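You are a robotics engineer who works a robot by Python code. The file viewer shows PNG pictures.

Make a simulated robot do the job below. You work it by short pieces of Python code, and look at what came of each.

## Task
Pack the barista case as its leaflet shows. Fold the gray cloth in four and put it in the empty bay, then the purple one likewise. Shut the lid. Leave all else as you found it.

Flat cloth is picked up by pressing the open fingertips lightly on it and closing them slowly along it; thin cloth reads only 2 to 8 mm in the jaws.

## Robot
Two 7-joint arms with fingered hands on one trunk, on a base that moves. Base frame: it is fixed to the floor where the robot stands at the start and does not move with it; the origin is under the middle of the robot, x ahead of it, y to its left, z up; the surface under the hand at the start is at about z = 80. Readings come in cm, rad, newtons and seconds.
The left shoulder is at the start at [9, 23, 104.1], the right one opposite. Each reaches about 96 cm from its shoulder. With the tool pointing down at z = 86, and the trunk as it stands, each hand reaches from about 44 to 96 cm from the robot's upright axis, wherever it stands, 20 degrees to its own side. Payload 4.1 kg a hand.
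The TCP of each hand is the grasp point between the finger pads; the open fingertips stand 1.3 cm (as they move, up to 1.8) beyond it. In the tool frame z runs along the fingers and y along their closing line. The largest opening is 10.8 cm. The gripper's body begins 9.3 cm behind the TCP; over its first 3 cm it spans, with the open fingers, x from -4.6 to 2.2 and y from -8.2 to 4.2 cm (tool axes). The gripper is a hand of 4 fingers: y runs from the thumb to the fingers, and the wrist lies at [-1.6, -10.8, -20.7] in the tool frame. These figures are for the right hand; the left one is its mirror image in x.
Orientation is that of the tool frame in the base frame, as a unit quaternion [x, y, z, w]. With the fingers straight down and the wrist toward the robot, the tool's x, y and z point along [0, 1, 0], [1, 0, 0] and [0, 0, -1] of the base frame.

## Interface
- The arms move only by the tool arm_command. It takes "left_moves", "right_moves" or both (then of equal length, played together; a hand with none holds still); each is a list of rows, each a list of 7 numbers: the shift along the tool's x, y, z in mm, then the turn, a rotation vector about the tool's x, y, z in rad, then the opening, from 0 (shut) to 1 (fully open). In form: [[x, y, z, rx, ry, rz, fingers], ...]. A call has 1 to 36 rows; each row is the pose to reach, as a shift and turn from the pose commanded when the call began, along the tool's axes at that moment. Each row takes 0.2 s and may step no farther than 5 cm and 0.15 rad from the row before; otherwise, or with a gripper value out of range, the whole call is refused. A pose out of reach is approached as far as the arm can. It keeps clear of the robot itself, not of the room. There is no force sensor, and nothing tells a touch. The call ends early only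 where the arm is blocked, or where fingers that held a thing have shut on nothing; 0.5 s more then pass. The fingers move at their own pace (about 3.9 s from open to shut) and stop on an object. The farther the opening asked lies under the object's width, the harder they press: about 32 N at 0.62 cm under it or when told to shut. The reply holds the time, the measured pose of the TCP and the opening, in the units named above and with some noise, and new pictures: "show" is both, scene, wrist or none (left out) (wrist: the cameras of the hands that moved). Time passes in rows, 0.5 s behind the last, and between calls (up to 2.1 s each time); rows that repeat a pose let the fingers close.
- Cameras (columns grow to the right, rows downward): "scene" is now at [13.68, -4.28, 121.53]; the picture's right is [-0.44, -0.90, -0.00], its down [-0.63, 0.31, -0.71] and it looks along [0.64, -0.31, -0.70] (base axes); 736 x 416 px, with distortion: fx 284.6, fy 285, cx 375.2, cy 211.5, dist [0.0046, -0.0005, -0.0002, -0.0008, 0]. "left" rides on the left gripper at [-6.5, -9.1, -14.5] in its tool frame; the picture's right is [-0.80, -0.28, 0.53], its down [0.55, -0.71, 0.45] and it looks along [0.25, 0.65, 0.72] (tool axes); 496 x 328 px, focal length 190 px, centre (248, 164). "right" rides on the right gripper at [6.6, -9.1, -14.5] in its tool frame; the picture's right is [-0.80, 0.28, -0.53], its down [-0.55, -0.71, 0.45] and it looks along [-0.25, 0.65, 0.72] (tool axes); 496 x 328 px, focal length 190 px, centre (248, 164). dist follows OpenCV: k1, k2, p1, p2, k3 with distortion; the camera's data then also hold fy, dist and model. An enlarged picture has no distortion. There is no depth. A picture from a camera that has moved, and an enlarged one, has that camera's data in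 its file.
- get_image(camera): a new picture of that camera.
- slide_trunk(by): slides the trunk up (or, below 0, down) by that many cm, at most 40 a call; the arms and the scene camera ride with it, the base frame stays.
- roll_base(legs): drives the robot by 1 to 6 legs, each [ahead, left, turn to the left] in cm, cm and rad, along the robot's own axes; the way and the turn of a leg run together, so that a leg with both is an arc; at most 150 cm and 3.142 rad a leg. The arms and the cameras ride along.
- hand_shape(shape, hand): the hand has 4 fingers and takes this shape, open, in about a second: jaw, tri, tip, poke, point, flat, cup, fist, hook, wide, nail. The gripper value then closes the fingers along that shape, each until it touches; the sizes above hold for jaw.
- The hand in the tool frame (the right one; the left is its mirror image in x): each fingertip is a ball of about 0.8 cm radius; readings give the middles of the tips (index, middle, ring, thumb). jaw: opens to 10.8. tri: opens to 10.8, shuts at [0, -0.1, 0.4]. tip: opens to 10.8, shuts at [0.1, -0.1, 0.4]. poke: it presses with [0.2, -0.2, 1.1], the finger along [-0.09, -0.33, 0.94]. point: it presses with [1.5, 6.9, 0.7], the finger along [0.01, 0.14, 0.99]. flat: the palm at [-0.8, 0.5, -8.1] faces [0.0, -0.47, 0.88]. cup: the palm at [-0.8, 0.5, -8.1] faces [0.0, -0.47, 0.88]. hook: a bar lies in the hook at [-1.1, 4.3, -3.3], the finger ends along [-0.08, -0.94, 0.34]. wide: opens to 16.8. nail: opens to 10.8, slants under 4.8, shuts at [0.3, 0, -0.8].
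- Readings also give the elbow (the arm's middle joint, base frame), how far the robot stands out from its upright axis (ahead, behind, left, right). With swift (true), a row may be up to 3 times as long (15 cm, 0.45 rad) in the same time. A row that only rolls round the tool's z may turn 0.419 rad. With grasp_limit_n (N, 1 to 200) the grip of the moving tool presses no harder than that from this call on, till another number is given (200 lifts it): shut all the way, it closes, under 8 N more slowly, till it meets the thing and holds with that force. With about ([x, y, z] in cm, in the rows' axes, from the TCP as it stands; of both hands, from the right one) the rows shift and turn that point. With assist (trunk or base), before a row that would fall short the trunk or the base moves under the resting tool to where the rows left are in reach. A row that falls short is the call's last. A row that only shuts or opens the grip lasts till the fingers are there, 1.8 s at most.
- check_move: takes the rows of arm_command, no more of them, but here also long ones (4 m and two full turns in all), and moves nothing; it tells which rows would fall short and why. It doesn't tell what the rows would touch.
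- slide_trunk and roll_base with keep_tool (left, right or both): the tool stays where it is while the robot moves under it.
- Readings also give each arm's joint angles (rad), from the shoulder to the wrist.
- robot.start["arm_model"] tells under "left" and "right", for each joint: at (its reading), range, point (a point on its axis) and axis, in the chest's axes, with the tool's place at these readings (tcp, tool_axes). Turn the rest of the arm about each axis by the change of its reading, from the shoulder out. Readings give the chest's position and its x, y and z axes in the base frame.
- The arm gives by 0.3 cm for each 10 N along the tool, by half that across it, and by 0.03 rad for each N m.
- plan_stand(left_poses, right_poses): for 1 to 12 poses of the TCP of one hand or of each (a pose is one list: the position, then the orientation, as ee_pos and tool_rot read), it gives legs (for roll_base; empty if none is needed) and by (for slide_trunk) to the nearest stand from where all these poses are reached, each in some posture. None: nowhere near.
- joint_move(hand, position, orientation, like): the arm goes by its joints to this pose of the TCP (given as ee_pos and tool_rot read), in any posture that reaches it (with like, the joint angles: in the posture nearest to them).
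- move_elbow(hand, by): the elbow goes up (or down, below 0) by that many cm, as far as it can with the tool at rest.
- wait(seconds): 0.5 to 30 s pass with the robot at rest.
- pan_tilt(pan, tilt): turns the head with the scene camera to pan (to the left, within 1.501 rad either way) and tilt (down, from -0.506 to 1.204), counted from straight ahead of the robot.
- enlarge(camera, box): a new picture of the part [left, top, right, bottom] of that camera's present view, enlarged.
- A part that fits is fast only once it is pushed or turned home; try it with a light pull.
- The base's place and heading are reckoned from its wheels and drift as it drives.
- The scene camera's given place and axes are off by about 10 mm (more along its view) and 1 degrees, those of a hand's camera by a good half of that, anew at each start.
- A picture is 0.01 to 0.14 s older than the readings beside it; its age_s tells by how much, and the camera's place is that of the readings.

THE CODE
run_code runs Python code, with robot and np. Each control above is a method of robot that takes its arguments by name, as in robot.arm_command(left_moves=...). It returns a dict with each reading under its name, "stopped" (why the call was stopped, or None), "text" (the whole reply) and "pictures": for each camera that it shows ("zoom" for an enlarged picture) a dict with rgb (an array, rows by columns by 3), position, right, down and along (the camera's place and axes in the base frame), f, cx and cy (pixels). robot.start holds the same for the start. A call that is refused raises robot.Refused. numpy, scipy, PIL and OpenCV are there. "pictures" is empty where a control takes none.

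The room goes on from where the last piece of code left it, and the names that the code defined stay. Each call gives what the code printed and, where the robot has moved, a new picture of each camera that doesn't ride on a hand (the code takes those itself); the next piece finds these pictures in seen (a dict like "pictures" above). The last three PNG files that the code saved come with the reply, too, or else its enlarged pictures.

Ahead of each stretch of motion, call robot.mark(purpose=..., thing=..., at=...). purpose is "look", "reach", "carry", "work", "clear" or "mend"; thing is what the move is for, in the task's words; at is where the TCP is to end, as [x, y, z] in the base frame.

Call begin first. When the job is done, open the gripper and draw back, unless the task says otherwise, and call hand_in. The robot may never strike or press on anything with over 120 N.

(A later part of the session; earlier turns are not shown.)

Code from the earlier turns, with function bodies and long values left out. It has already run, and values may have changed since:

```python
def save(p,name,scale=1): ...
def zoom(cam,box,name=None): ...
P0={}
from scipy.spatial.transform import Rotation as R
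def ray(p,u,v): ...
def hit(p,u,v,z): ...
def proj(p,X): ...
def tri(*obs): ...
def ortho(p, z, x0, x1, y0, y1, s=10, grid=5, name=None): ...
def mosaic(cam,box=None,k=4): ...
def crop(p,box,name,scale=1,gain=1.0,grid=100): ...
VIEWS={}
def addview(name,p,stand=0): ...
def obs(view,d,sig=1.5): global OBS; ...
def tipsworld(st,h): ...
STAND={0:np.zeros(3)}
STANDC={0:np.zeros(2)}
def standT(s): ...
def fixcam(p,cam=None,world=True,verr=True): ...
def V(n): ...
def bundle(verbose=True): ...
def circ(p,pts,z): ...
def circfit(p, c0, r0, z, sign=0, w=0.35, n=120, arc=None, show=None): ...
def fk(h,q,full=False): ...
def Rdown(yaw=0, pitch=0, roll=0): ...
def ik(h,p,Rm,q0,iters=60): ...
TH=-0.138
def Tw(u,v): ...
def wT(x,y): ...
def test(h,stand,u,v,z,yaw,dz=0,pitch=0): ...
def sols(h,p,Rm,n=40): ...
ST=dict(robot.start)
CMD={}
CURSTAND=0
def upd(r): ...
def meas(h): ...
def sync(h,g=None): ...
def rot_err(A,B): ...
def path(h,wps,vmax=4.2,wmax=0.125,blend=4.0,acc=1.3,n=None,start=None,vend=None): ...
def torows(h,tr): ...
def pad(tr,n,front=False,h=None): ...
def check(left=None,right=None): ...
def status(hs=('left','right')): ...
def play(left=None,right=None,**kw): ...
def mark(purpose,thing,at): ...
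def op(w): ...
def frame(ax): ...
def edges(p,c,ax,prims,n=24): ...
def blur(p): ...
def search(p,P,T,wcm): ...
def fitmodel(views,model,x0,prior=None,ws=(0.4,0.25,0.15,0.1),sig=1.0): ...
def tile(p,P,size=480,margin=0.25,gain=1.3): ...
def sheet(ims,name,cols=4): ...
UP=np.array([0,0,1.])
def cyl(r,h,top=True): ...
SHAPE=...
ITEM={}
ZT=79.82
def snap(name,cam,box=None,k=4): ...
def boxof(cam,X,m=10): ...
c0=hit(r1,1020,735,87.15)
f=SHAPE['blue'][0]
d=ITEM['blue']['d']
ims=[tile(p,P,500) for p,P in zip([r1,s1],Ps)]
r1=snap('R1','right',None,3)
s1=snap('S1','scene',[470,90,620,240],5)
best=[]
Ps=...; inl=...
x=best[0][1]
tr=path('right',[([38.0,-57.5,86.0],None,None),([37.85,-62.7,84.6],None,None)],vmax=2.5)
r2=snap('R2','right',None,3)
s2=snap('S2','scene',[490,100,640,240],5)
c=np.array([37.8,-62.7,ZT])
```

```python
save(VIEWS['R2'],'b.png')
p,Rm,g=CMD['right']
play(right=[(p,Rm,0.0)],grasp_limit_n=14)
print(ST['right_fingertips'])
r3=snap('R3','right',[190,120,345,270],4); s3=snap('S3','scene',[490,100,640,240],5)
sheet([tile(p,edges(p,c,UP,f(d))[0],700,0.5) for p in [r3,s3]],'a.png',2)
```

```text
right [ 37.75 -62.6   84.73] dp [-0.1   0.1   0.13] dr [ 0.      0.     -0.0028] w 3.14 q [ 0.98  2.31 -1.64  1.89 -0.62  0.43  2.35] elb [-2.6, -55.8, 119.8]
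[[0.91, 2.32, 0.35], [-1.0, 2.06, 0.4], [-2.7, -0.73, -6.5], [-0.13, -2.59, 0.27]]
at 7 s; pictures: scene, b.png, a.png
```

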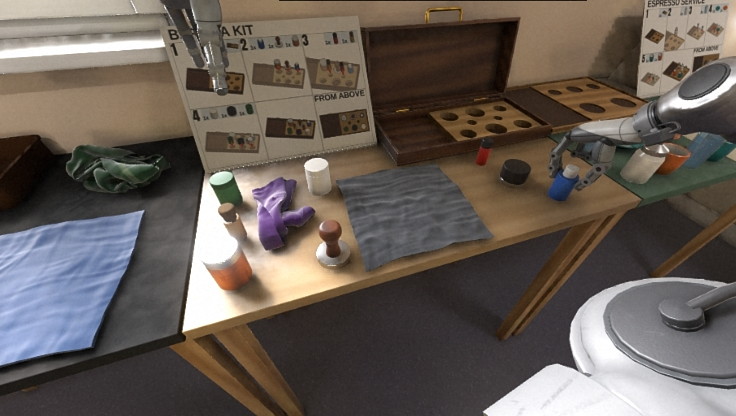

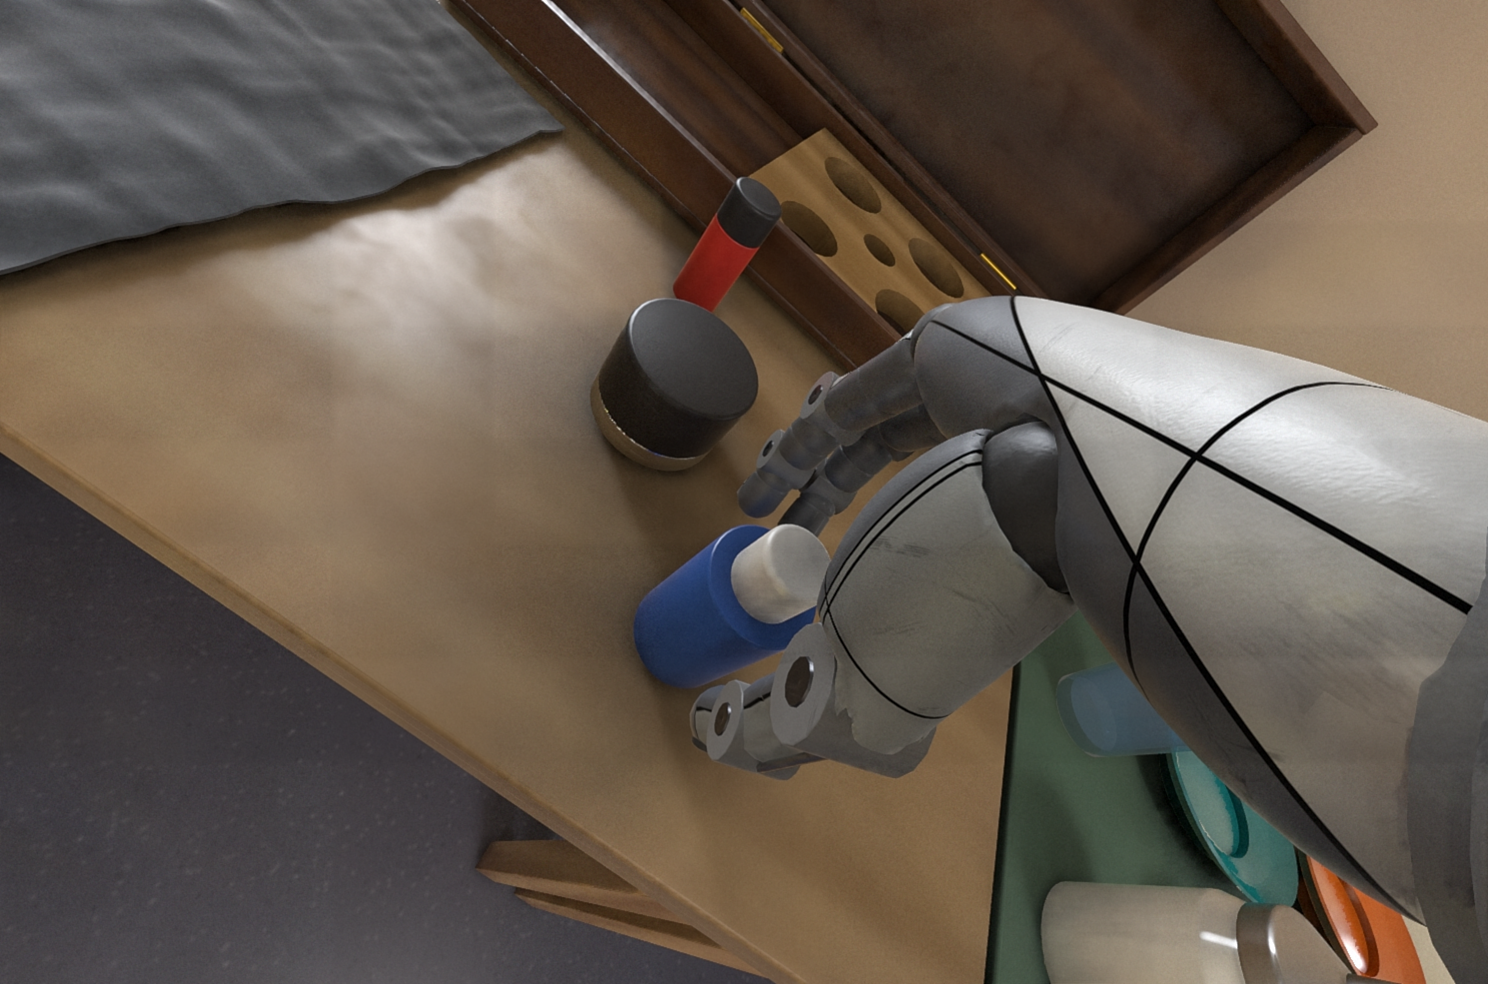

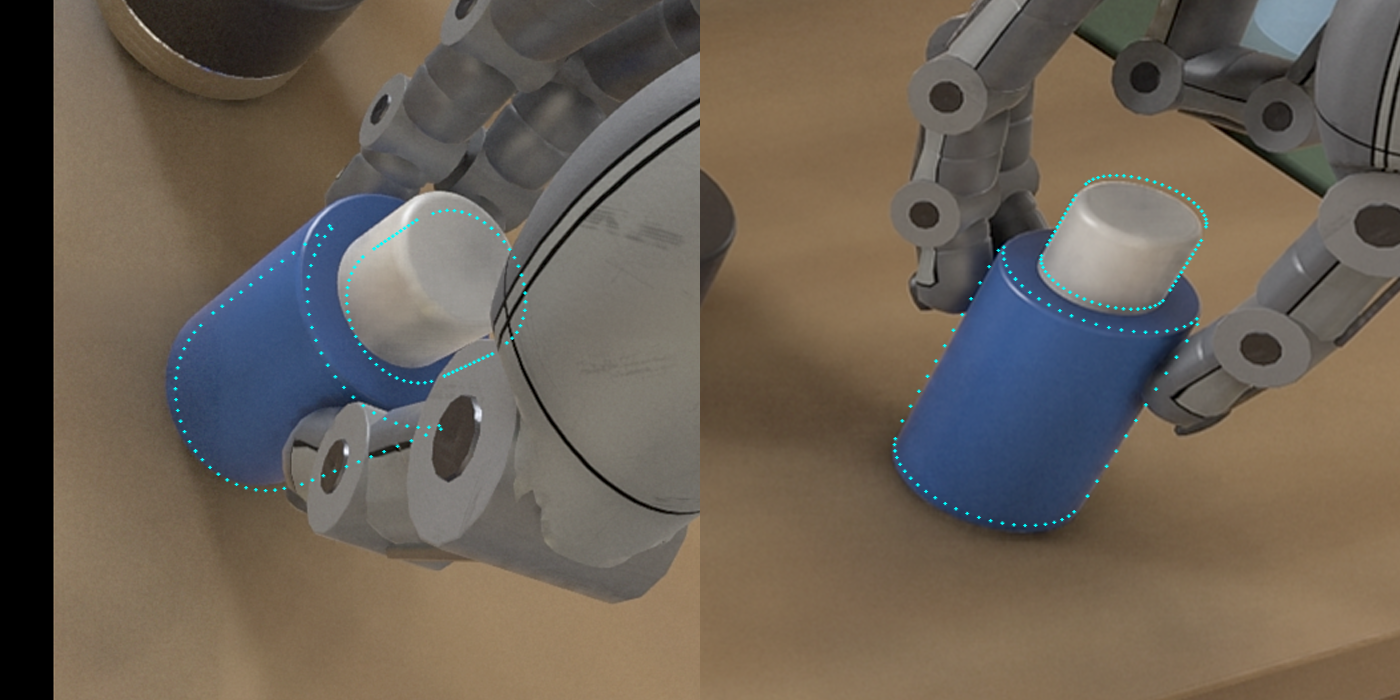

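```python
for wps in ([([38,-62.6,96],None,None),([62,-35,103],None,None)],
            [([38,-62.6,96],None,None),([62,-35,103],None,None),([78,-25,96],None,None),([80,-22,90],None,None)],
            [([38,-62.6,92],None,None),([55,-55,96],Rdown(0.2),None),([62,-38,100],None,None),([78,-25,96],None,None),([80,-22,90],None,None)]):
    tr=path('right',wps); print(len(tr)); check(right=tr)
q=np.array(ST['right_joint angles'])
for p in ([62,-35,103],[80,-20.5,86],[59,-1,86],[51,-3.5,83]):
    for q0 in ([1.46,0.99,-1.38,1.63,1.1,-1.1,1.1],[1.3,1.5,-1.7,1.9,0.8,-0.6,1.3]):
        qq,e=ik('right',np.array(p)-[0.3,-0.2,101.2],Rdown(0.2),q0,200); print(p,qq.round(2),round(e,2),fk('right',qq,True)[2][3].round())
```

```text
15
right hand would fall short: row 12, 13, 14, 15 (row 12: joint 2, 7 at its end (1 is at the shoulder); short by 2.2 cm and 0.017 rad; another posture of the arm reaches the last pose; with assist the robot looks for a place from which the rows are in reach)
right fingertips at the last pose, as now bent (base frame): [[64.2, -34.0, 102.8], [64.0, -35.9, 102.8], [61.2, -37.6, 109.7], [59.3, -35.1, 102.9]]
22
right hand would fall short: row 12, 13, 14, 15, 16, 17, 18, 19, 20, 21, 22 (row 12: joint 2, 7 at its end (1 is at the shoulder); short by 1.2 cm and 0.017 rad; another posture of the arm reaches the last pose; with assist the robot looks for a place from which the rows are in reach)
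right fingertips at the last pose, as now bent (base frame): [[82.2, -21.0, 89.8], [82.0, -22.9, 89.8], [79.2, -24.6, 96.7], [77.3, -22.1, 89.9]]
21
right hand would fall short: row 15, 16, 17, 18, 19, 20, 21 (row 15: joint 2, 7 at its end (1 is at the shoulder); short by 3.2 cm and 0.0 rad; another posture of the arm reaches the last pose; with assist the robot looks for a place from which the rows are in reach)
right fingertips at the last pose, as now bent (base frame): [[82.0, -20.6, 89.8], [82.2, -22.5, 89.8], [79.8, -24.7, 96.7], [77.4, -22.6, 89.9]]
[62, -35, 103] [ 1.6   1.56 -1.2   2.01  1.58 -1.19  0.69] 0.0 [ 23. -57.  14.]
[62, -35, 103] [ 1.9   1.58 -1.57  2.02  1.62 -1.07  0.69] 0.0 [ 22. -56.  18.]
[80, -20.5, 86] [ 1.46  0.95 -1.37  1.53  1.21 -0.99  0.83] 0.02 [ 41. -44.   5.]
[80, -20.5, 86] [ 1.65  0.96 -1.67  1.54  1.32 -0.82  0.9 ] 0.01 [ 41. -43.  11.]
[59, -1, 86] [ 1.54  0.81 -1.39  2.19  0.96 -1.4   1.59] 0.0 [ 44. -39.   6.]
[59, -1, 86] [ 1.68  0.84 -1.56  2.19  0.98 -1.27  1.67] 0.01 [ 43. -38.  11.]
[51, -3.5, 83] [ 1.46  0.86 -1.43  2.46  0.85 -1.51  1.76] 0.01 [ 43. -41.   4.]
[51, -3.5, 83] [ 1.63  0.89 -1.61  2.46  0.85 -1.37  1.86] 0.0 [ 42. -40.  10.]
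at 7 s; pictures: scene
```

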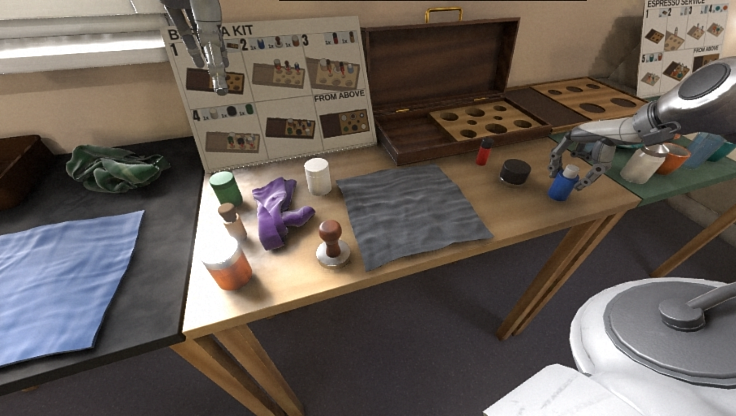

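```python
mark('carry','blue bottle',[39,-62,97])
play(right=path('right',[([37.85,-62.7,88],None,None),([39,-62,97],None,None)]))
def preview(h,q0,q1,n=8):
    for t in np.linspace(0,1,n+1):
        P,T=fk(h,np.array(q0)*(1-t)+np.array(q1)*t); print('   ',(P+np.array([0.3,-0.2,ST['chest position'][2]])).round(1),'tilt %.2f'%np.arccos(-T[2,2]),'yaw %.2f'%np.arctan2(T[1,1],T[0,1]))
q=np.array(ST['right_joint angles'])
for p,q0 in [([62,-35,103],[1.7,1.58,-1.4,2.02,1.6,-1.1,0.69]),([62,-35,103],[1.9,1.58,-1.9,2.02,1.62,-0.8,0.69])]:
    qq,e=ik('right',np.array(p)-[0.3,-0.2,101.2],Rdown(0.1),q0,200); print(qq.round(2),e); preview('right',q,qq)
```

```text
right [ 38.92 -61.9   97.23] dp [-0.08  0.1   0.23] dr [ 0.      0.     -0.0028] w 3.04 q [ 0.92  2.4  -1.3   1.78 -0.66  0.74  2.55] elb [-3.9, -53.6, 122.6]
[ 1.75  1.57 -1.39  2.04  1.54 -1.17  0.82] 0.001551721145002086
    [ 38.6 -61.8  97.8] tilt 0.01 yaw -0.00
    [ 48.  -57.9 102.8] tilt 0.35 yaw 0.08
    [ 55.  -55.7 108.4] tilt 0.63 yaw 0.05
    [ 60.2 -54.8 112.7] tilt 0.80 yaw -0.08
    [ 64.1 -53.9 114.2] tilt 0.84 yaw -0.24
    [ 66.9 -51.7 113. ] tilt 0.75 yaw -0.31
    [ 68.  -47.3 109.9] tilt 0.56 yaw -0.26
    [ 66.5 -41.3 106.1] tilt 0.30 yaw -0.11
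    [ 62. -35. 103.] tilt 0.00 yaw 0.10
[ 2.1   1.56 -1.83  2.04  1.58 -1.03  0.82] 0.0011948145022162037
    [ 38.6 -61.8  97.8] tilt 0.01 yaw -0.00
    [ 47.4 -58.  102. ] tilt 0.35 yaw 0.07
    [ 54.3 -55.9 106.9] tilt 0.62 yaw 0.03
    [ 59.7 -54.7 110.5] tilt 0.78 yaw -0.10
    [ 64.  -53.3 111.8] tilt 0.82 yaw -0.23
    [ 67.1 -50.5 110.8] tilt 0.73 yaw -0.28
    [ 68.2 -45.9 108.3] tilt 0.55 yaw -0.21
    [ 66.6 -40.3 105.4] tilt 0.30 yaw -0.08
    [ 62. -35. 103.] tilt 0.00 yaw 0.10
at 9 s; pictures: scene
```

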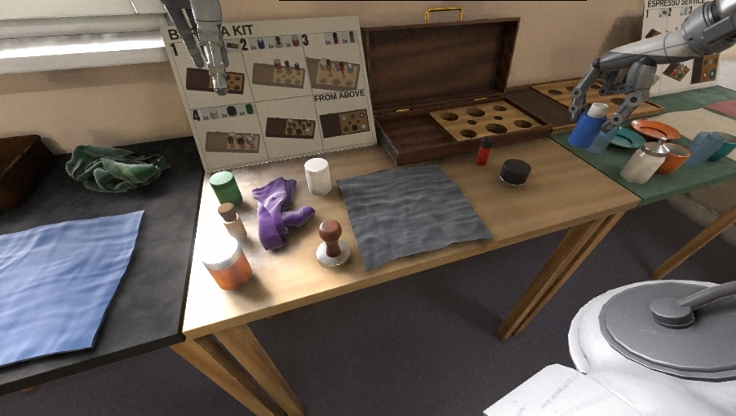

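```python
def jmove(h,p,Rm,like):
    r=upd(robot.joint_move(hand=h,position=[float(x) for x in p],orientation=[float(x) for x in R.from_matrix(Rm).as_quat()],like=[float(x) for x in like]))
    CMD[h]=[np.array(p,float),Rm,CMD[h][2]]; status([h]); return r
mark('carry','blue bottle',[62,-35,103])
jmove('right',[62,-35,103],Rdown(0.1),[1.75,1.57,-1.39,2.04,1.54,-1.17,0.82])
def roll(leg,**kw):
    global CURSTAND
    b0=np.array(ST['robot x, y, heading']); m0={h:meas(h) for h in CMD}
    r=upd(robot.roll_base(legs=[[float(x) for x in leg]],**kw))
    for h in CMD:
        p,Rm=meas(h); dR=Rm@m0[h][1].T; a=R.from_matrix(dR).as_rotvec()[2]
        if kw.get('keep_tool') in(h,'both'): sync(h)
        else:
            Rz=R.from_rotvec([0,0,a]).as_matrix(); CMD[h]=[p+Rz@(CMD[h][0]-m0[h][0]),Rz@CMD[h][1],CMD[h][2]]
    n=max(STAND)+1; Rz,t=standT(CURSTAND); c=np.array(ST['robot x, y, heading'][:2],float)
    STANDC[n]=c; STAND[n]=np.r_[(Rz@np.r_[c,0]+t)[:2]-c,STAND[CURSTAND][2]]; CURSTAND=n
    print(ST['robot x, y, heading'],ST['stands out']); status(); return r
tgt=Tw(2,-47); dd=R.from_rotvec([0,0,-TH/2]).apply(np.r_[tgt-np.array(ST['robot x, y, heading'][:2]),0]); print(tgt,dd)
mark('carry','blue bottle',np.r_[Tw(64,-82),103])
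roll([dd[0],dd[1],TH]);
```

```text
Traceback (most recent call last):
  File "code21", line 6, in <module>
    jmove('right',[62,-35,103],Rdown(0.1),[1.75,1.57,-1.39,2.04,1.54,-1.17,0.82])
    ~~~~~^^^^^^^^^^^^^^^^^^^^^^^^^^^^^^^^^^^^^^^^^^^^^^^^^^^^^^^^^^^^^^^^^^^^^^^^
  File "code21", line 3, in jmove
    r=upd(robot.joint_move(hand=h,position=[float(x) for x in p],orientation=[float(x) for x in R.from_matrix(Rm).as_quat()],like=[float(x) for x in like]))
          ~~~~~~~~~~~~~~~~^^^^^^^^^^^^^^^^^^^^^^^^^^^^^^^^^^^^^^^^^^^^^^^^^^^^^^^^^^^^^^^^^^^^^^^^^^^^^^^^^^^^^^^^^^^^^^^^^^^^^^^^^^^^^^^^^^^^^^^^^^^^^^^^^
Refused: it found no way there; nothing moved
at 9 s; pictures: scene
```

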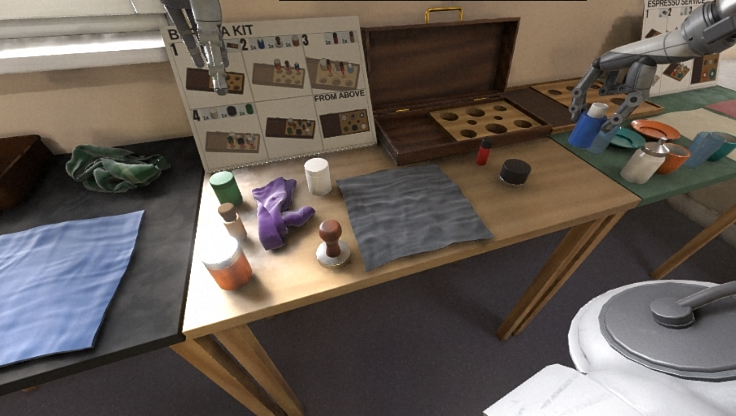

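```python
def dev(h,q0,q1):
    Ps=[fk(h,np.array(q0)*(1-t)+np.array(q1)*t) for t in np.linspace(0,1,21)]; P=np.array([a[0] for a in Ps]); d=P[-1]-P[0]; t=np.clip((P-P[0])@d/(d@d),0,1)
    return round(np.linalg.norm(P-P[0]-t[:,None]*d,axis=1).max(),1),round(P[:,2].min()+101.2,1),round(max(np.arccos(-a[1][2,2]) for a in Ps),2)
q=np.array(ST['right_joint angles'])
cands=[]
for p in ([62,-35,103],[62,-38,98],[66,-40,98],[70,-35,98],[60,-45,97]):
  for yaw in (0,0.3):
    for q0 in ([1.75,1.57,-1.39,2.04,1.54,-1.17,0.82],[2.1,1.6,-2.1,1.9,1.4,-0.7,0.9],[1.3,1.7,-1.0,2.0,1.4,-1.3,0.9]):
        qq,e=ik('right',np.array(p)-[0.3,-0.2,101.2],Rdown(yaw),q0,200); cands.append((p,yaw,qq)); print(p,yaw,qq.round(2),dev('right',q,qq))
print(robot.plan_stand(right_poses=[[80,-20.5,86]+list(R.from_matrix(Rdown(0.1)).as_quat())])['text'])
```

```text
[62, -35, 103] 0 [ 1.76  1.56 -1.4   2.06  1.48 -1.22  0.95] (np.float64(18.9), np.float64(97.8), np.float64(0.84))
[62, -35, 103] 0 [ 2.27  1.53 -2.05  2.05  1.55 -1.    0.96] (np.float64(15.7), np.float64(97.8), np.float64(0.81))
[62, -35, 103] 0 [ 1.42  1.5  -0.96  2.05  1.43 -1.38  0.93] (np.float64(20.5), np.float64(97.8), np.float64(0.88))
[62, -35, 103] 0.3 [ 1.73  1.58 -1.37  1.99  1.67 -1.1   0.55] (np.float64(20.1), np.float64(97.8), np.float64(0.83))
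[62, -35, 103] 0.3 [ 2.25  1.55 -2.02  1.98  1.77 -0.9   0.52] (np.float64(17.2), np.float64(97.8), np.float64(0.8))
[62, -35, 103] 0.3 [ 1.39  1.52 -0.93  1.98  1.6  -1.25  0.56] (np.float64(21.5), np.float64(97.8), np.float64(0.86))
[62, -38, 98] 0 [ 1.66  1.61 -1.45  2.09  1.41 -1.1   0.93] (np.float64(17.6), np.float64(97.8), np.float64(0.78))
[62, -38, 98] 0 [ 2.19  1.58 -2.09  2.08  1.45 -0.91  0.96] (np.float64(14.2), np.float64(97.8), np.float64(0.76))
[62, -38, 98] 0 [ 1.31  1.56 -1.    2.08  1.37 -1.24  0.91] (np.float64(19.3), np.float64(97.8), np.float64(0.81))
[62, -38, 98] 0.3 [ 1.64  1.63 -1.41  2.01  1.62 -0.99  0.51] (np.float64(18.9), np.float64(97.8), np.float64(0.78))
[62, -38, 98] 0.3 [ 2.18  1.6  -2.07  2.01  1.7  -0.81  0.49] (np.float64(15.9), np.float64(97.8), np.float64(0.75))
[62, -38, 98] 0.3 [ 1.29  1.59 -0.98  2.01  1.57 -1.12  0.51] (np.float64(20.4), np.float64(97.8), np.float64(0.8))
[66, -40, 98] 0 [ 1.65  1.54 -1.45  1.93  1.43 -1.08  0.83] (np.float64(17.7), np.float64(97.8), np.float64(0.78))
[66, -40, 98] 0 [ 2.14  1.51 -2.1   1.92  1.52 -0.85  0.86] (np.float64(13.6), np.float64(97.8), np.float64(0.74))
[66, -40, 98] 0 [ 1.31  1.49 -1.01  1.92  1.37 -1.24  0.8 ] (np.float64(19.6), np.float64(97.8), np.float64(0.82))
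[66, -40, 98] 0.3 [ 1.63  1.55 -1.42  1.85  1.66 -0.99  0.4 ] (np.float64(19.4), np.float64(97.8), np.float64(0.79))
[66, -40, 98] 0.3 [ 2.13  1.51 -2.07  1.84  1.81 -0.77  0.35] (np.float64(15.8), np.float64(97.8), np.float64(0.75))
[66, -40, 98] 0.3 [ 1.31  1.5  -0.99  1.84  1.58 -1.14  0.41] (np.float64(21.1), np.float64(97.8), np.float64(0.82))
[70, -35, 98] 0 [ 1.67  1.39 -1.46  1.84  1.4  -1.1   0.9 ] (np.float64(18.3), np.float64(97.8), np.float64(0.79))
[70, -35, 98] 0 [ 2.11  1.35 -2.08  1.84  1.53 -0.83  0.94] (np.float64(13.7), np.float64(97.8), np.float64(0.74))
[70, -35, 98] 0 [ 1.37  1.33 -1.03  1.83  1.3  -1.3   0.86] (np.float64(20.5), np.float64(97.8), np.float64(0.84))
[70, -35, 98] 0.3 [ 1.65  1.41 -1.42  1.77  1.6  -1.    0.48] (np.float64(19.8), np.float64(97.8), np.float64(0.79))
[70, -35, 98] 0.3 [ 2.09  1.36 -2.04  1.76  1.79 -0.74  0.44] (np.float64(15.9), np.float64(97.8), np.float64(0.74))
[70, -35, 98] 0.3 [ 1.36  1.35 -1.    1.76  1.49 -1.19  0.48] (np.float64(21.7), np.float64(97.8), np.float64(0.83))
[60, -45, 97] 0 [ 1.61  1.74 -1.46  2.05  1.47 -1.03  0.76] (np.float64(17.3), np.float64(97.0), np.float64(0.77))
[60, -45, 97] 0 [ 2.18  1.72 -2.12  2.05  1.49 -0.9   0.77] (np.float64(14.4), np.float64(97.0), np.float64(0.75))
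[60, -45, 97] 0 [ 1.23  1.71 -1.01  2.05  1.45 -1.12  0.75] (np.float64(18.7), np.float64(97.0), np.float64(0.78))
[60, -45, 97] 0.3 [ 1.6   1.74 -1.43  1.97  1.72 -0.95  0.31] (np.float64(19.2), np.float64(97.0), np.float64(0.77))
[60, -45, 97] 0.3 [ 2.17  1.72 -2.09  1.96  1.78 -0.83  0.28] (np.float64(16.6), np.float64(97.0), np.float64(0.76))
[60, -45, 97] 0.3 [ 1.23  1.72 -0.99  1.96  1.69 -1.04  0.32] (np.float64(20.4), np.float64(97.0), np.float64(0.79))
legs: [[7.5, 0.0, 0.0]]
by: 0.0
at 9 s; pictures: scene
```

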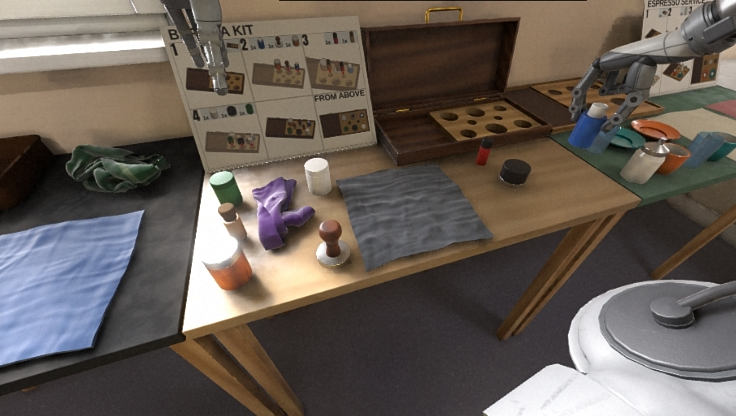

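```python
def quat(Rm): return [float(x) for x in R.from_matrix(Rm).as_quat()]
for p,yaw in [([80,-20.5,86],0.1),([80,-20.5,86],-0.3),([75,-35,86],0),([80,-35,86],0),([80,-35,86],0.5),([70,-45,86],0.5),([62,-35,103],0.1),([60,-45,97],0),([85,-35,86],-0.3),([65,-40,86],0.8),([70,-30,86],1.2)]:
    t=robot.plan_stand(right_poses=[list(map(float,p))+quat(Rdown(yaw))])['text'].replace('\n',' ')
    a,ea=ik('right',np.array(p)-[0.3,-0.2,101.2],Rdown(yaw),[1.6,0.8,-1.3,1.2,-1.8,1.1,-2.5],200)
    b,eb=ik('right',np.array(p)-[0.3,-0.2,101.2],Rdown(yaw),[1.6,1.2,-1.4,1.8,1.3,-1.1,0.8],200)
    print(p,yaw,t,'| A',a.round(2),round(ea,1),'| B',b.round(2),round(eb,1))
```

```text
[80, -20.5, 86] 0.1 legs: [[7.5, 0.0, 0.0]] by: 0.0 | A [ 1.49  0.91 -1.29  1.13 -1.76  1.02 -2.64] 0.0 | B [ 1.51  0.94 -1.44  1.54  1.18 -1.    0.98] 0.0
[80, -20.5, 86] -0.3 legs: [[7.5, 0.0, 0.0]] by: 0.0 | A [ 1.57  0.85 -1.38  1.14 -1.93  1.19 -2.13] 0.0 | B [ 1.54  0.88 -1.48  1.53  1.07 -1.24  1.42] 0.0
[75, -35, 86] 0 legs: [] by: 0.0 | A [ 1.39  1.21 -1.29  1.3  -1.7   0.98 -2.68] 0.0 | B [ 1.43  1.25 -1.44  1.71  1.2  -0.95  0.95] 0.0
[80, -35, 86] 0 legs: [[7.5, 0.0, 0.0]] by: 0.0 | A [ 1.4   1.08 -1.27  1.06 -1.66  0.98 -2.82] 0.0 | B [ 1.45  1.13 -1.44  1.49  1.27 -0.94  0.82] 0.0
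[80, -35, 86] 0.5 legs: [[7.5, 0.0, 0.0]] by: 0.0 | A [ 1.34  1.14 -1.22  1.15 -1.57  0.87 -2.96] 7.3 | B [ 1.44  1.11 -1.36  1.31  1.73 -0.88 -0.01] 0.0
[70, -45, 86] 0.5 legs: [[7.5, 0.0, 0.0]] by: 0.0 | A [ 0.57  1.46 -0.36  1.41 -1.68  1.02 -2.96] 17.1 | B [ 1.36  1.45 -1.36  1.6   1.82 -0.82 -0.1 ] 0.0
[62, -35, 103] 0.1 legs: [] by: 0.0 | A [ 1.6   1.52 -1.19  1.62 -1.51  1.25 -2.73] 0.0 | B [ 1.68  1.56 -1.3   2.04  1.53 -1.2   0.82] 0.0
[60, -45, 97] 0 legs: [] by: 0.0 | A [ 1.43  1.7  -1.23  1.64 -1.48  1.08 -2.82] 0.0 | B [ 1.53  1.74 -1.36  2.05  1.47 -1.04  0.76] 0.0
[85, -35, 86] -0.3 legs: [[7.5, -7.5, 0.0]] by: 0.0 | A [ 1.48  0.91 -1.32  0.79 -1.8   1.05 -2.57] 0.0 | B [ 1.49  0.95 -1.47  1.23  1.19 -1.05  1.05] 0.0
[65, -40, 86] 0.8 legs: [] by: 0.0 | A [ 0.32  1.33  0.05  1.6  -1.79  1.19 -2.96] 17.8 | B [ 1.36  1.5  -1.33  1.75  1.98 -0.86 -0.36] 0.0
[70, -30, 86] 1.2 legs: [[7.5, 0.0, 0.0]] by: 0.0 | A [ 2.08  0.88 -2.53  1.22 -2.82 -0.92 -1.55] 5.5 | B [ 1.42  1.2  -1.27  1.49  2.13 -1.06 -0.72] 0.0
at 9 s; pictures: scene
```

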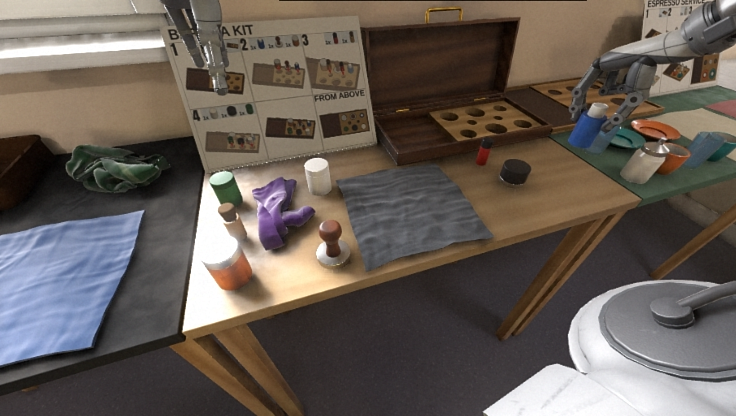

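```python
mark('carry','blue bottle',[66,-40,99])
for p,yaw,like in [([66,-40,99],0,[2.0,1.51,-1.9,1.92,1.5,-0.92,0.86]),([66,-40,98],-0.1,[2.14,1.51,-2.1,1.92,1.45,-0.9,1.0])]:
    try:
        jmove('right',p,Rdown(yaw),like); break
    except robot.Refused as e: print(p,e)
```

```text
[66, -40, 99] it found no way there; nothing moved
[66, -40, 98] it found no way there; nothing moved
at 9 s; pictures: scene
```

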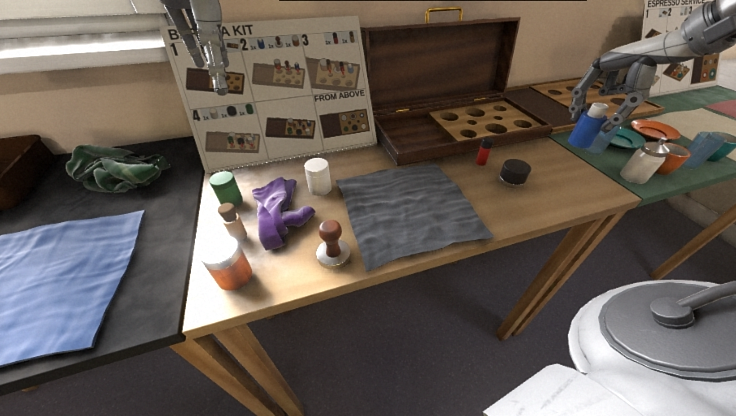

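```python
for yaw in (0.7,0.9,1.1):
    tr=path('right',[([64,-42,100],Rdown(yaw),None),([78,-24,97],None,None),([80.2,-20.5,92],None,None),([80.2,-20.5,85],None,None)]); print(yaw,len(tr)); check(right=tr)
    q=np.array(ST['right_joint angles'])
    for i,t in enumerate(tr):
        q,e=ik('right',t[0]-[0.3,-0.2,101.2],t[1],q,60)
        if i%4==3 or i==len(tr)-1: print('   ',t[0].round(),q.round(2),round(e,1),fk('right',q,True)[2][3].round())
```

```text
0.7 20
every row is in reach
right fingertips at the last pose, as now bent (base frame): [[81.3, -18.2, 84.8], [82.4, -19.9, 84.8], [81.6, -22.8, 92.3], [78.4, -22.2, 84.9]]
    [ 47. -56.  98.] [ 0.81  2.18 -1.02  1.71 -0.76  0.84  2.6 ] 0.0 [  3. -57.  19.]
    [ 59. -46.  99.] [ 0.99  1.59 -0.67  1.41 -1.19  1.28  2.69] 0.0 [ 20. -59.   7.]
    [ 70. -34.  99.] [ 1.27  1.19 -0.79  1.17 -1.38  1.35  2.7 ] 0.0 [ 34. -52.   5.]
    [ 79. -22.  94.] [ 1.4   0.86 -0.89  0.89 -1.51  1.25  2.72] 0.0 [ 42. -42.   4.]
    [ 80. -20.  85.] [ 1.28  0.81 -0.91  0.9  -1.55  1.12  2.7 ] 0.0 [ 43. -41.  -1.]
0.9 20
every row is in reach
right fingertips at the last pose, as now bent (base frame): [[80.8, -18.0, 84.8], [82.2, -19.4, 84.8], [82.0, -22.4, 92.3], [78.8, -22.5, 84.9]]
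    [ 47. -56.  98.] [ 0.85  2.16 -1.05  1.69 -0.74  0.87  2.53] 0.0 [  3. -57.  18.]
    [ 59. -46.  99.] [ 1.06  1.58 -0.76  1.35 -1.08  1.32  2.49] 0.0 [ 21. -59.   8.]
    [ 70. -34.  99.] [ 1.32  1.17 -0.86  1.07 -1.24  1.39  2.45] 0.0 [ 35. -51.   6.]
    [ 79. -22.  94.] [ 1.43  0.83 -0.95  0.77 -1.34  1.3   2.44] 0.0 [ 43. -41.   4.]
    [ 80. -20.  85.] [ 1.31  0.78 -0.96  0.78 -1.36  1.17  2.4 ] 0.0 [ 43. -40.  -1.]
1.1 21
every row is in reach
right fingertips at the last pose, as now bent (base frame): [[80.3, -17.9, 84.8], [82.0, -19.0, 84.8], [82.4, -22.0, 92.3], [79.2, -22.8, 84.9]]
    [ 46. -57.  98.] [ 0.89  2.18 -1.11  1.69 -0.71  0.88  2.46] 0.0 [  2. -57.  18.]
    [ 57. -48.  99.] [ 1.04  1.67 -0.84  1.38 -0.96  1.29  2.36] 0.0 [ 18. -60.   9.]
    [ 68. -37.  99.] [ 1.32  1.23 -0.91  1.02 -1.09  1.5   2.18] 0.0 [ 33. -52.   6.]
    [ 78. -25.  97.] [ 1.48  0.86 -1.01  0.68 -1.19  1.43  2.18] 0.0 [ 43. -41.   6.]
    [ 80. -20.  86.] [ 1.36  0.73 -1.03  0.62 -1.21  1.27  2.12] 0.0 [ 44. -38.   0.]
    [ 80. -20.  85.] [ 1.35  0.73 -1.03  0.62 -1.21  1.26  2.11] 0.0 [ 44. -38.  -0.]
at 9 s; pictures: scene
```

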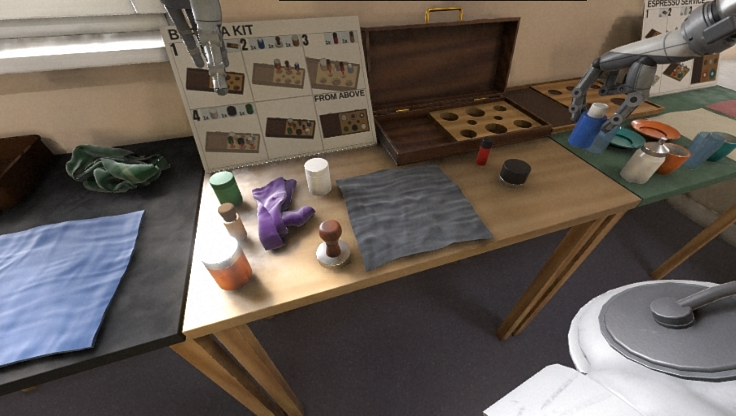

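```python
def roll(leg,**kw):
    global CURSTAND
    m0={h:meas(h) for h in CMD}; a0=ST['robot x, y, heading'][2]
    r=upd(robot.roll_base(legs=[[float(x) for x in leg]],**kw))
    for h in CMD:
        p,Rm=meas(h); a=ST['robot x, y, heading'][2]-a0
        if kw.get('keep_tool') in(h,'both'): sync(h)
        else:
            Rz=R.from_rotvec([0,0,a]).as_matrix(); CMD[h]=[p+Rz@(CMD[h][0]-m0[h][0]),Rz@CMD[h][1],CMD[h][2]]
    n=max(STAND)+1; Rz,t=standT(CURSTAND); c=np.array(ST['robot x, y, heading'][:2],float)
    STANDC[n]=c; STAND[n]=np.r_[(Rz@np.r_[c,0]+t)[:2]-c,STAND[CURSTAND][2]]; CURSTAND=n
    print(ST['robot x, y, heading'],ST['stands out']); status(); return r
mark('carry','blue bottle',[64,-40,100])
play(right=path('right',[([64,-40,100],Rdown(0.75),None)]))
tgt=Tw(2.5,-47); dd=R.from_rotvec([0,0,-TH/2]).apply(np.r_[tgt-np.array(ST['robot x, y, heading'][:2]),0]); print(tgt,dd)
mark('carry','blue bottle',np.r_[Tw(66.5,-87),100])
roll([dd[0],dd[1],TH]); print(wT(*ST['robot x, y, heading'][:2]))
```

```text
right [ 63.94 -39.91 100.22] dp [-0.06  0.09  0.22] dr [-0.0034 -0.0029 -0.0063] w 3.04 q [ 1.19  1.42 -0.77  1.32 -1.22  1.36  2.61] elb [27.3, -56.9, 107.9]
[ -3.98920028 -46.8970818 ] [ -0.78011764 -46.86237885   0.        ]
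[-3.84, -47.08, -0.13] [73.0, 29.0, 35.0, 64.0]
left [ 59.38 -60.65 105.3 ] dp [-0.05 -0.    0.02] dr [0.0043 0.0011 0.0012] w 10.76 q [ 1.95  0.63 -1.25  1.34 -1.75  1.53 -2.02] elb [42.5, -25.2, 121.2]
right [ 54.34 -95.08 100.2 ] dp [-0.05  0.1   0.22] dr [-0.0036 -0.0026  0.0038] w 3.1 q [ 1.19  1.41 -0.77  1.31 -1.22  1.36  2.6 ] elb [15.9, -107.2, 107.9]
[  2.67294451 -47.16065487]
at 16 s; pictures: scene
```

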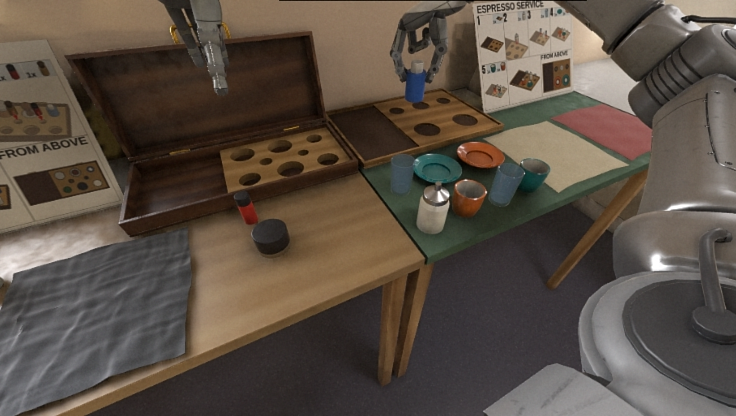

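```python
print(ST['chest axes'],ST['chest position'])
HEAD=np.arctan2(ST['chest axes'][0][1],ST['chest axes'][0][0]); print(HEAD)
for h in CMD: CMD[h][1]=R.from_rotvec([0,0,HEAD+0.13]).as_matrix()@CMD[h][1]
status()
s4=snap('S4','scene',[0,20,460,360],4); l4=snap('L4','left',None,4); r4=snap('R4','right',None,4)
# predicted view for head choices
def headcam(pan,tilt):
    p=dict(P0['scene']); a=HEAD+pan; b=np.array(ST['robot x, y, heading'][:2])
    p['position']=np.r_[b+np.array([np.cos(HEAD),np.sin(HEAD)])*5.2+9.4*np.array([np.cos(a),np.sin(a)]),121.5]
    p['along']=np.array([np.cos(a)*np.cos(tilt),np.sin(a)*np.cos(tilt),-np.sin(tilt)]); p['right']=np.array([np.sin(a),-np.cos(a),0]); p['down']=np.cross(p['along'],p['right']); return p
for pan in (0.2,0.3,0.4):
    print(pan,proj(headcam(pan,0.72),np.array([[47,6,86],[66,4,86],[44,-13,80],[72,-80,90],[62,-80,90],[46,-57,80],[75,-60,95]])).round().tolist())
mark('look','case and items',meas('right')[0])
r=upd(robot.pan_tilt(pan=0.3,tilt=0.72))
s5=snap('S5','scene',[60,20,640,380],5)
crop(l4,[0,0,1984,1312],'a.png',gain=1.4); crop(r4,[0,0,1984,1312],'b.png',gain=1.4); crop(s4,[0,0,1840,1360],'c.png',gain=1.4);
```

```text
[[0.9916, -0.1289, -0.0046], [0.1289, 0.9917, 0.0018], [0.0043, -0.0023, 1.0]] [-3.48, -47.48, 101.29]
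-0.1292670703500581
left [ 59.38 -60.65 105.3 ] dp [-0.05 -0.    0.02] dr [0.0043 0.0011 0.0005] w 10.76 q [ 1.95  0.63 -1.25  1.34 -1.75  1.53 -2.02] elb [42.5, -25.2, 121.2]
right [ 54.34 -95.08 100.2 ] dp [-0.05  0.1   0.22] dr [-0.0036 -0.0026  0.0031] w 3.1 q [ 1.19  1.41 -0.77  1.31 -1.22  1.36  2.6 ] elb [15.9, -107.2, 107.9]
0.2 [[105.0, 213.0], [176.0, 160.0], [208.0, 252.0], [538.0, 145.0], [556.0, 169.0], [441.0, 257.0], [451.0, 116.0]]
0.3 [[149.0, 197.0], [214.0, 151.0], [239.0, 241.0], [577.0, 154.0], [595.0, 180.0], [466.0, 263.0], [486.0, 120.0]]
0.4 [[188.0, 185.0], [249.0, 144.0], [267.0, 232.0], [619.0, 166.0], [639.0, 195.0], [492.0, 271.0], [521.0, 125.0]]
at 17 s; pictures: scene, a.png, b.png, c.png
```

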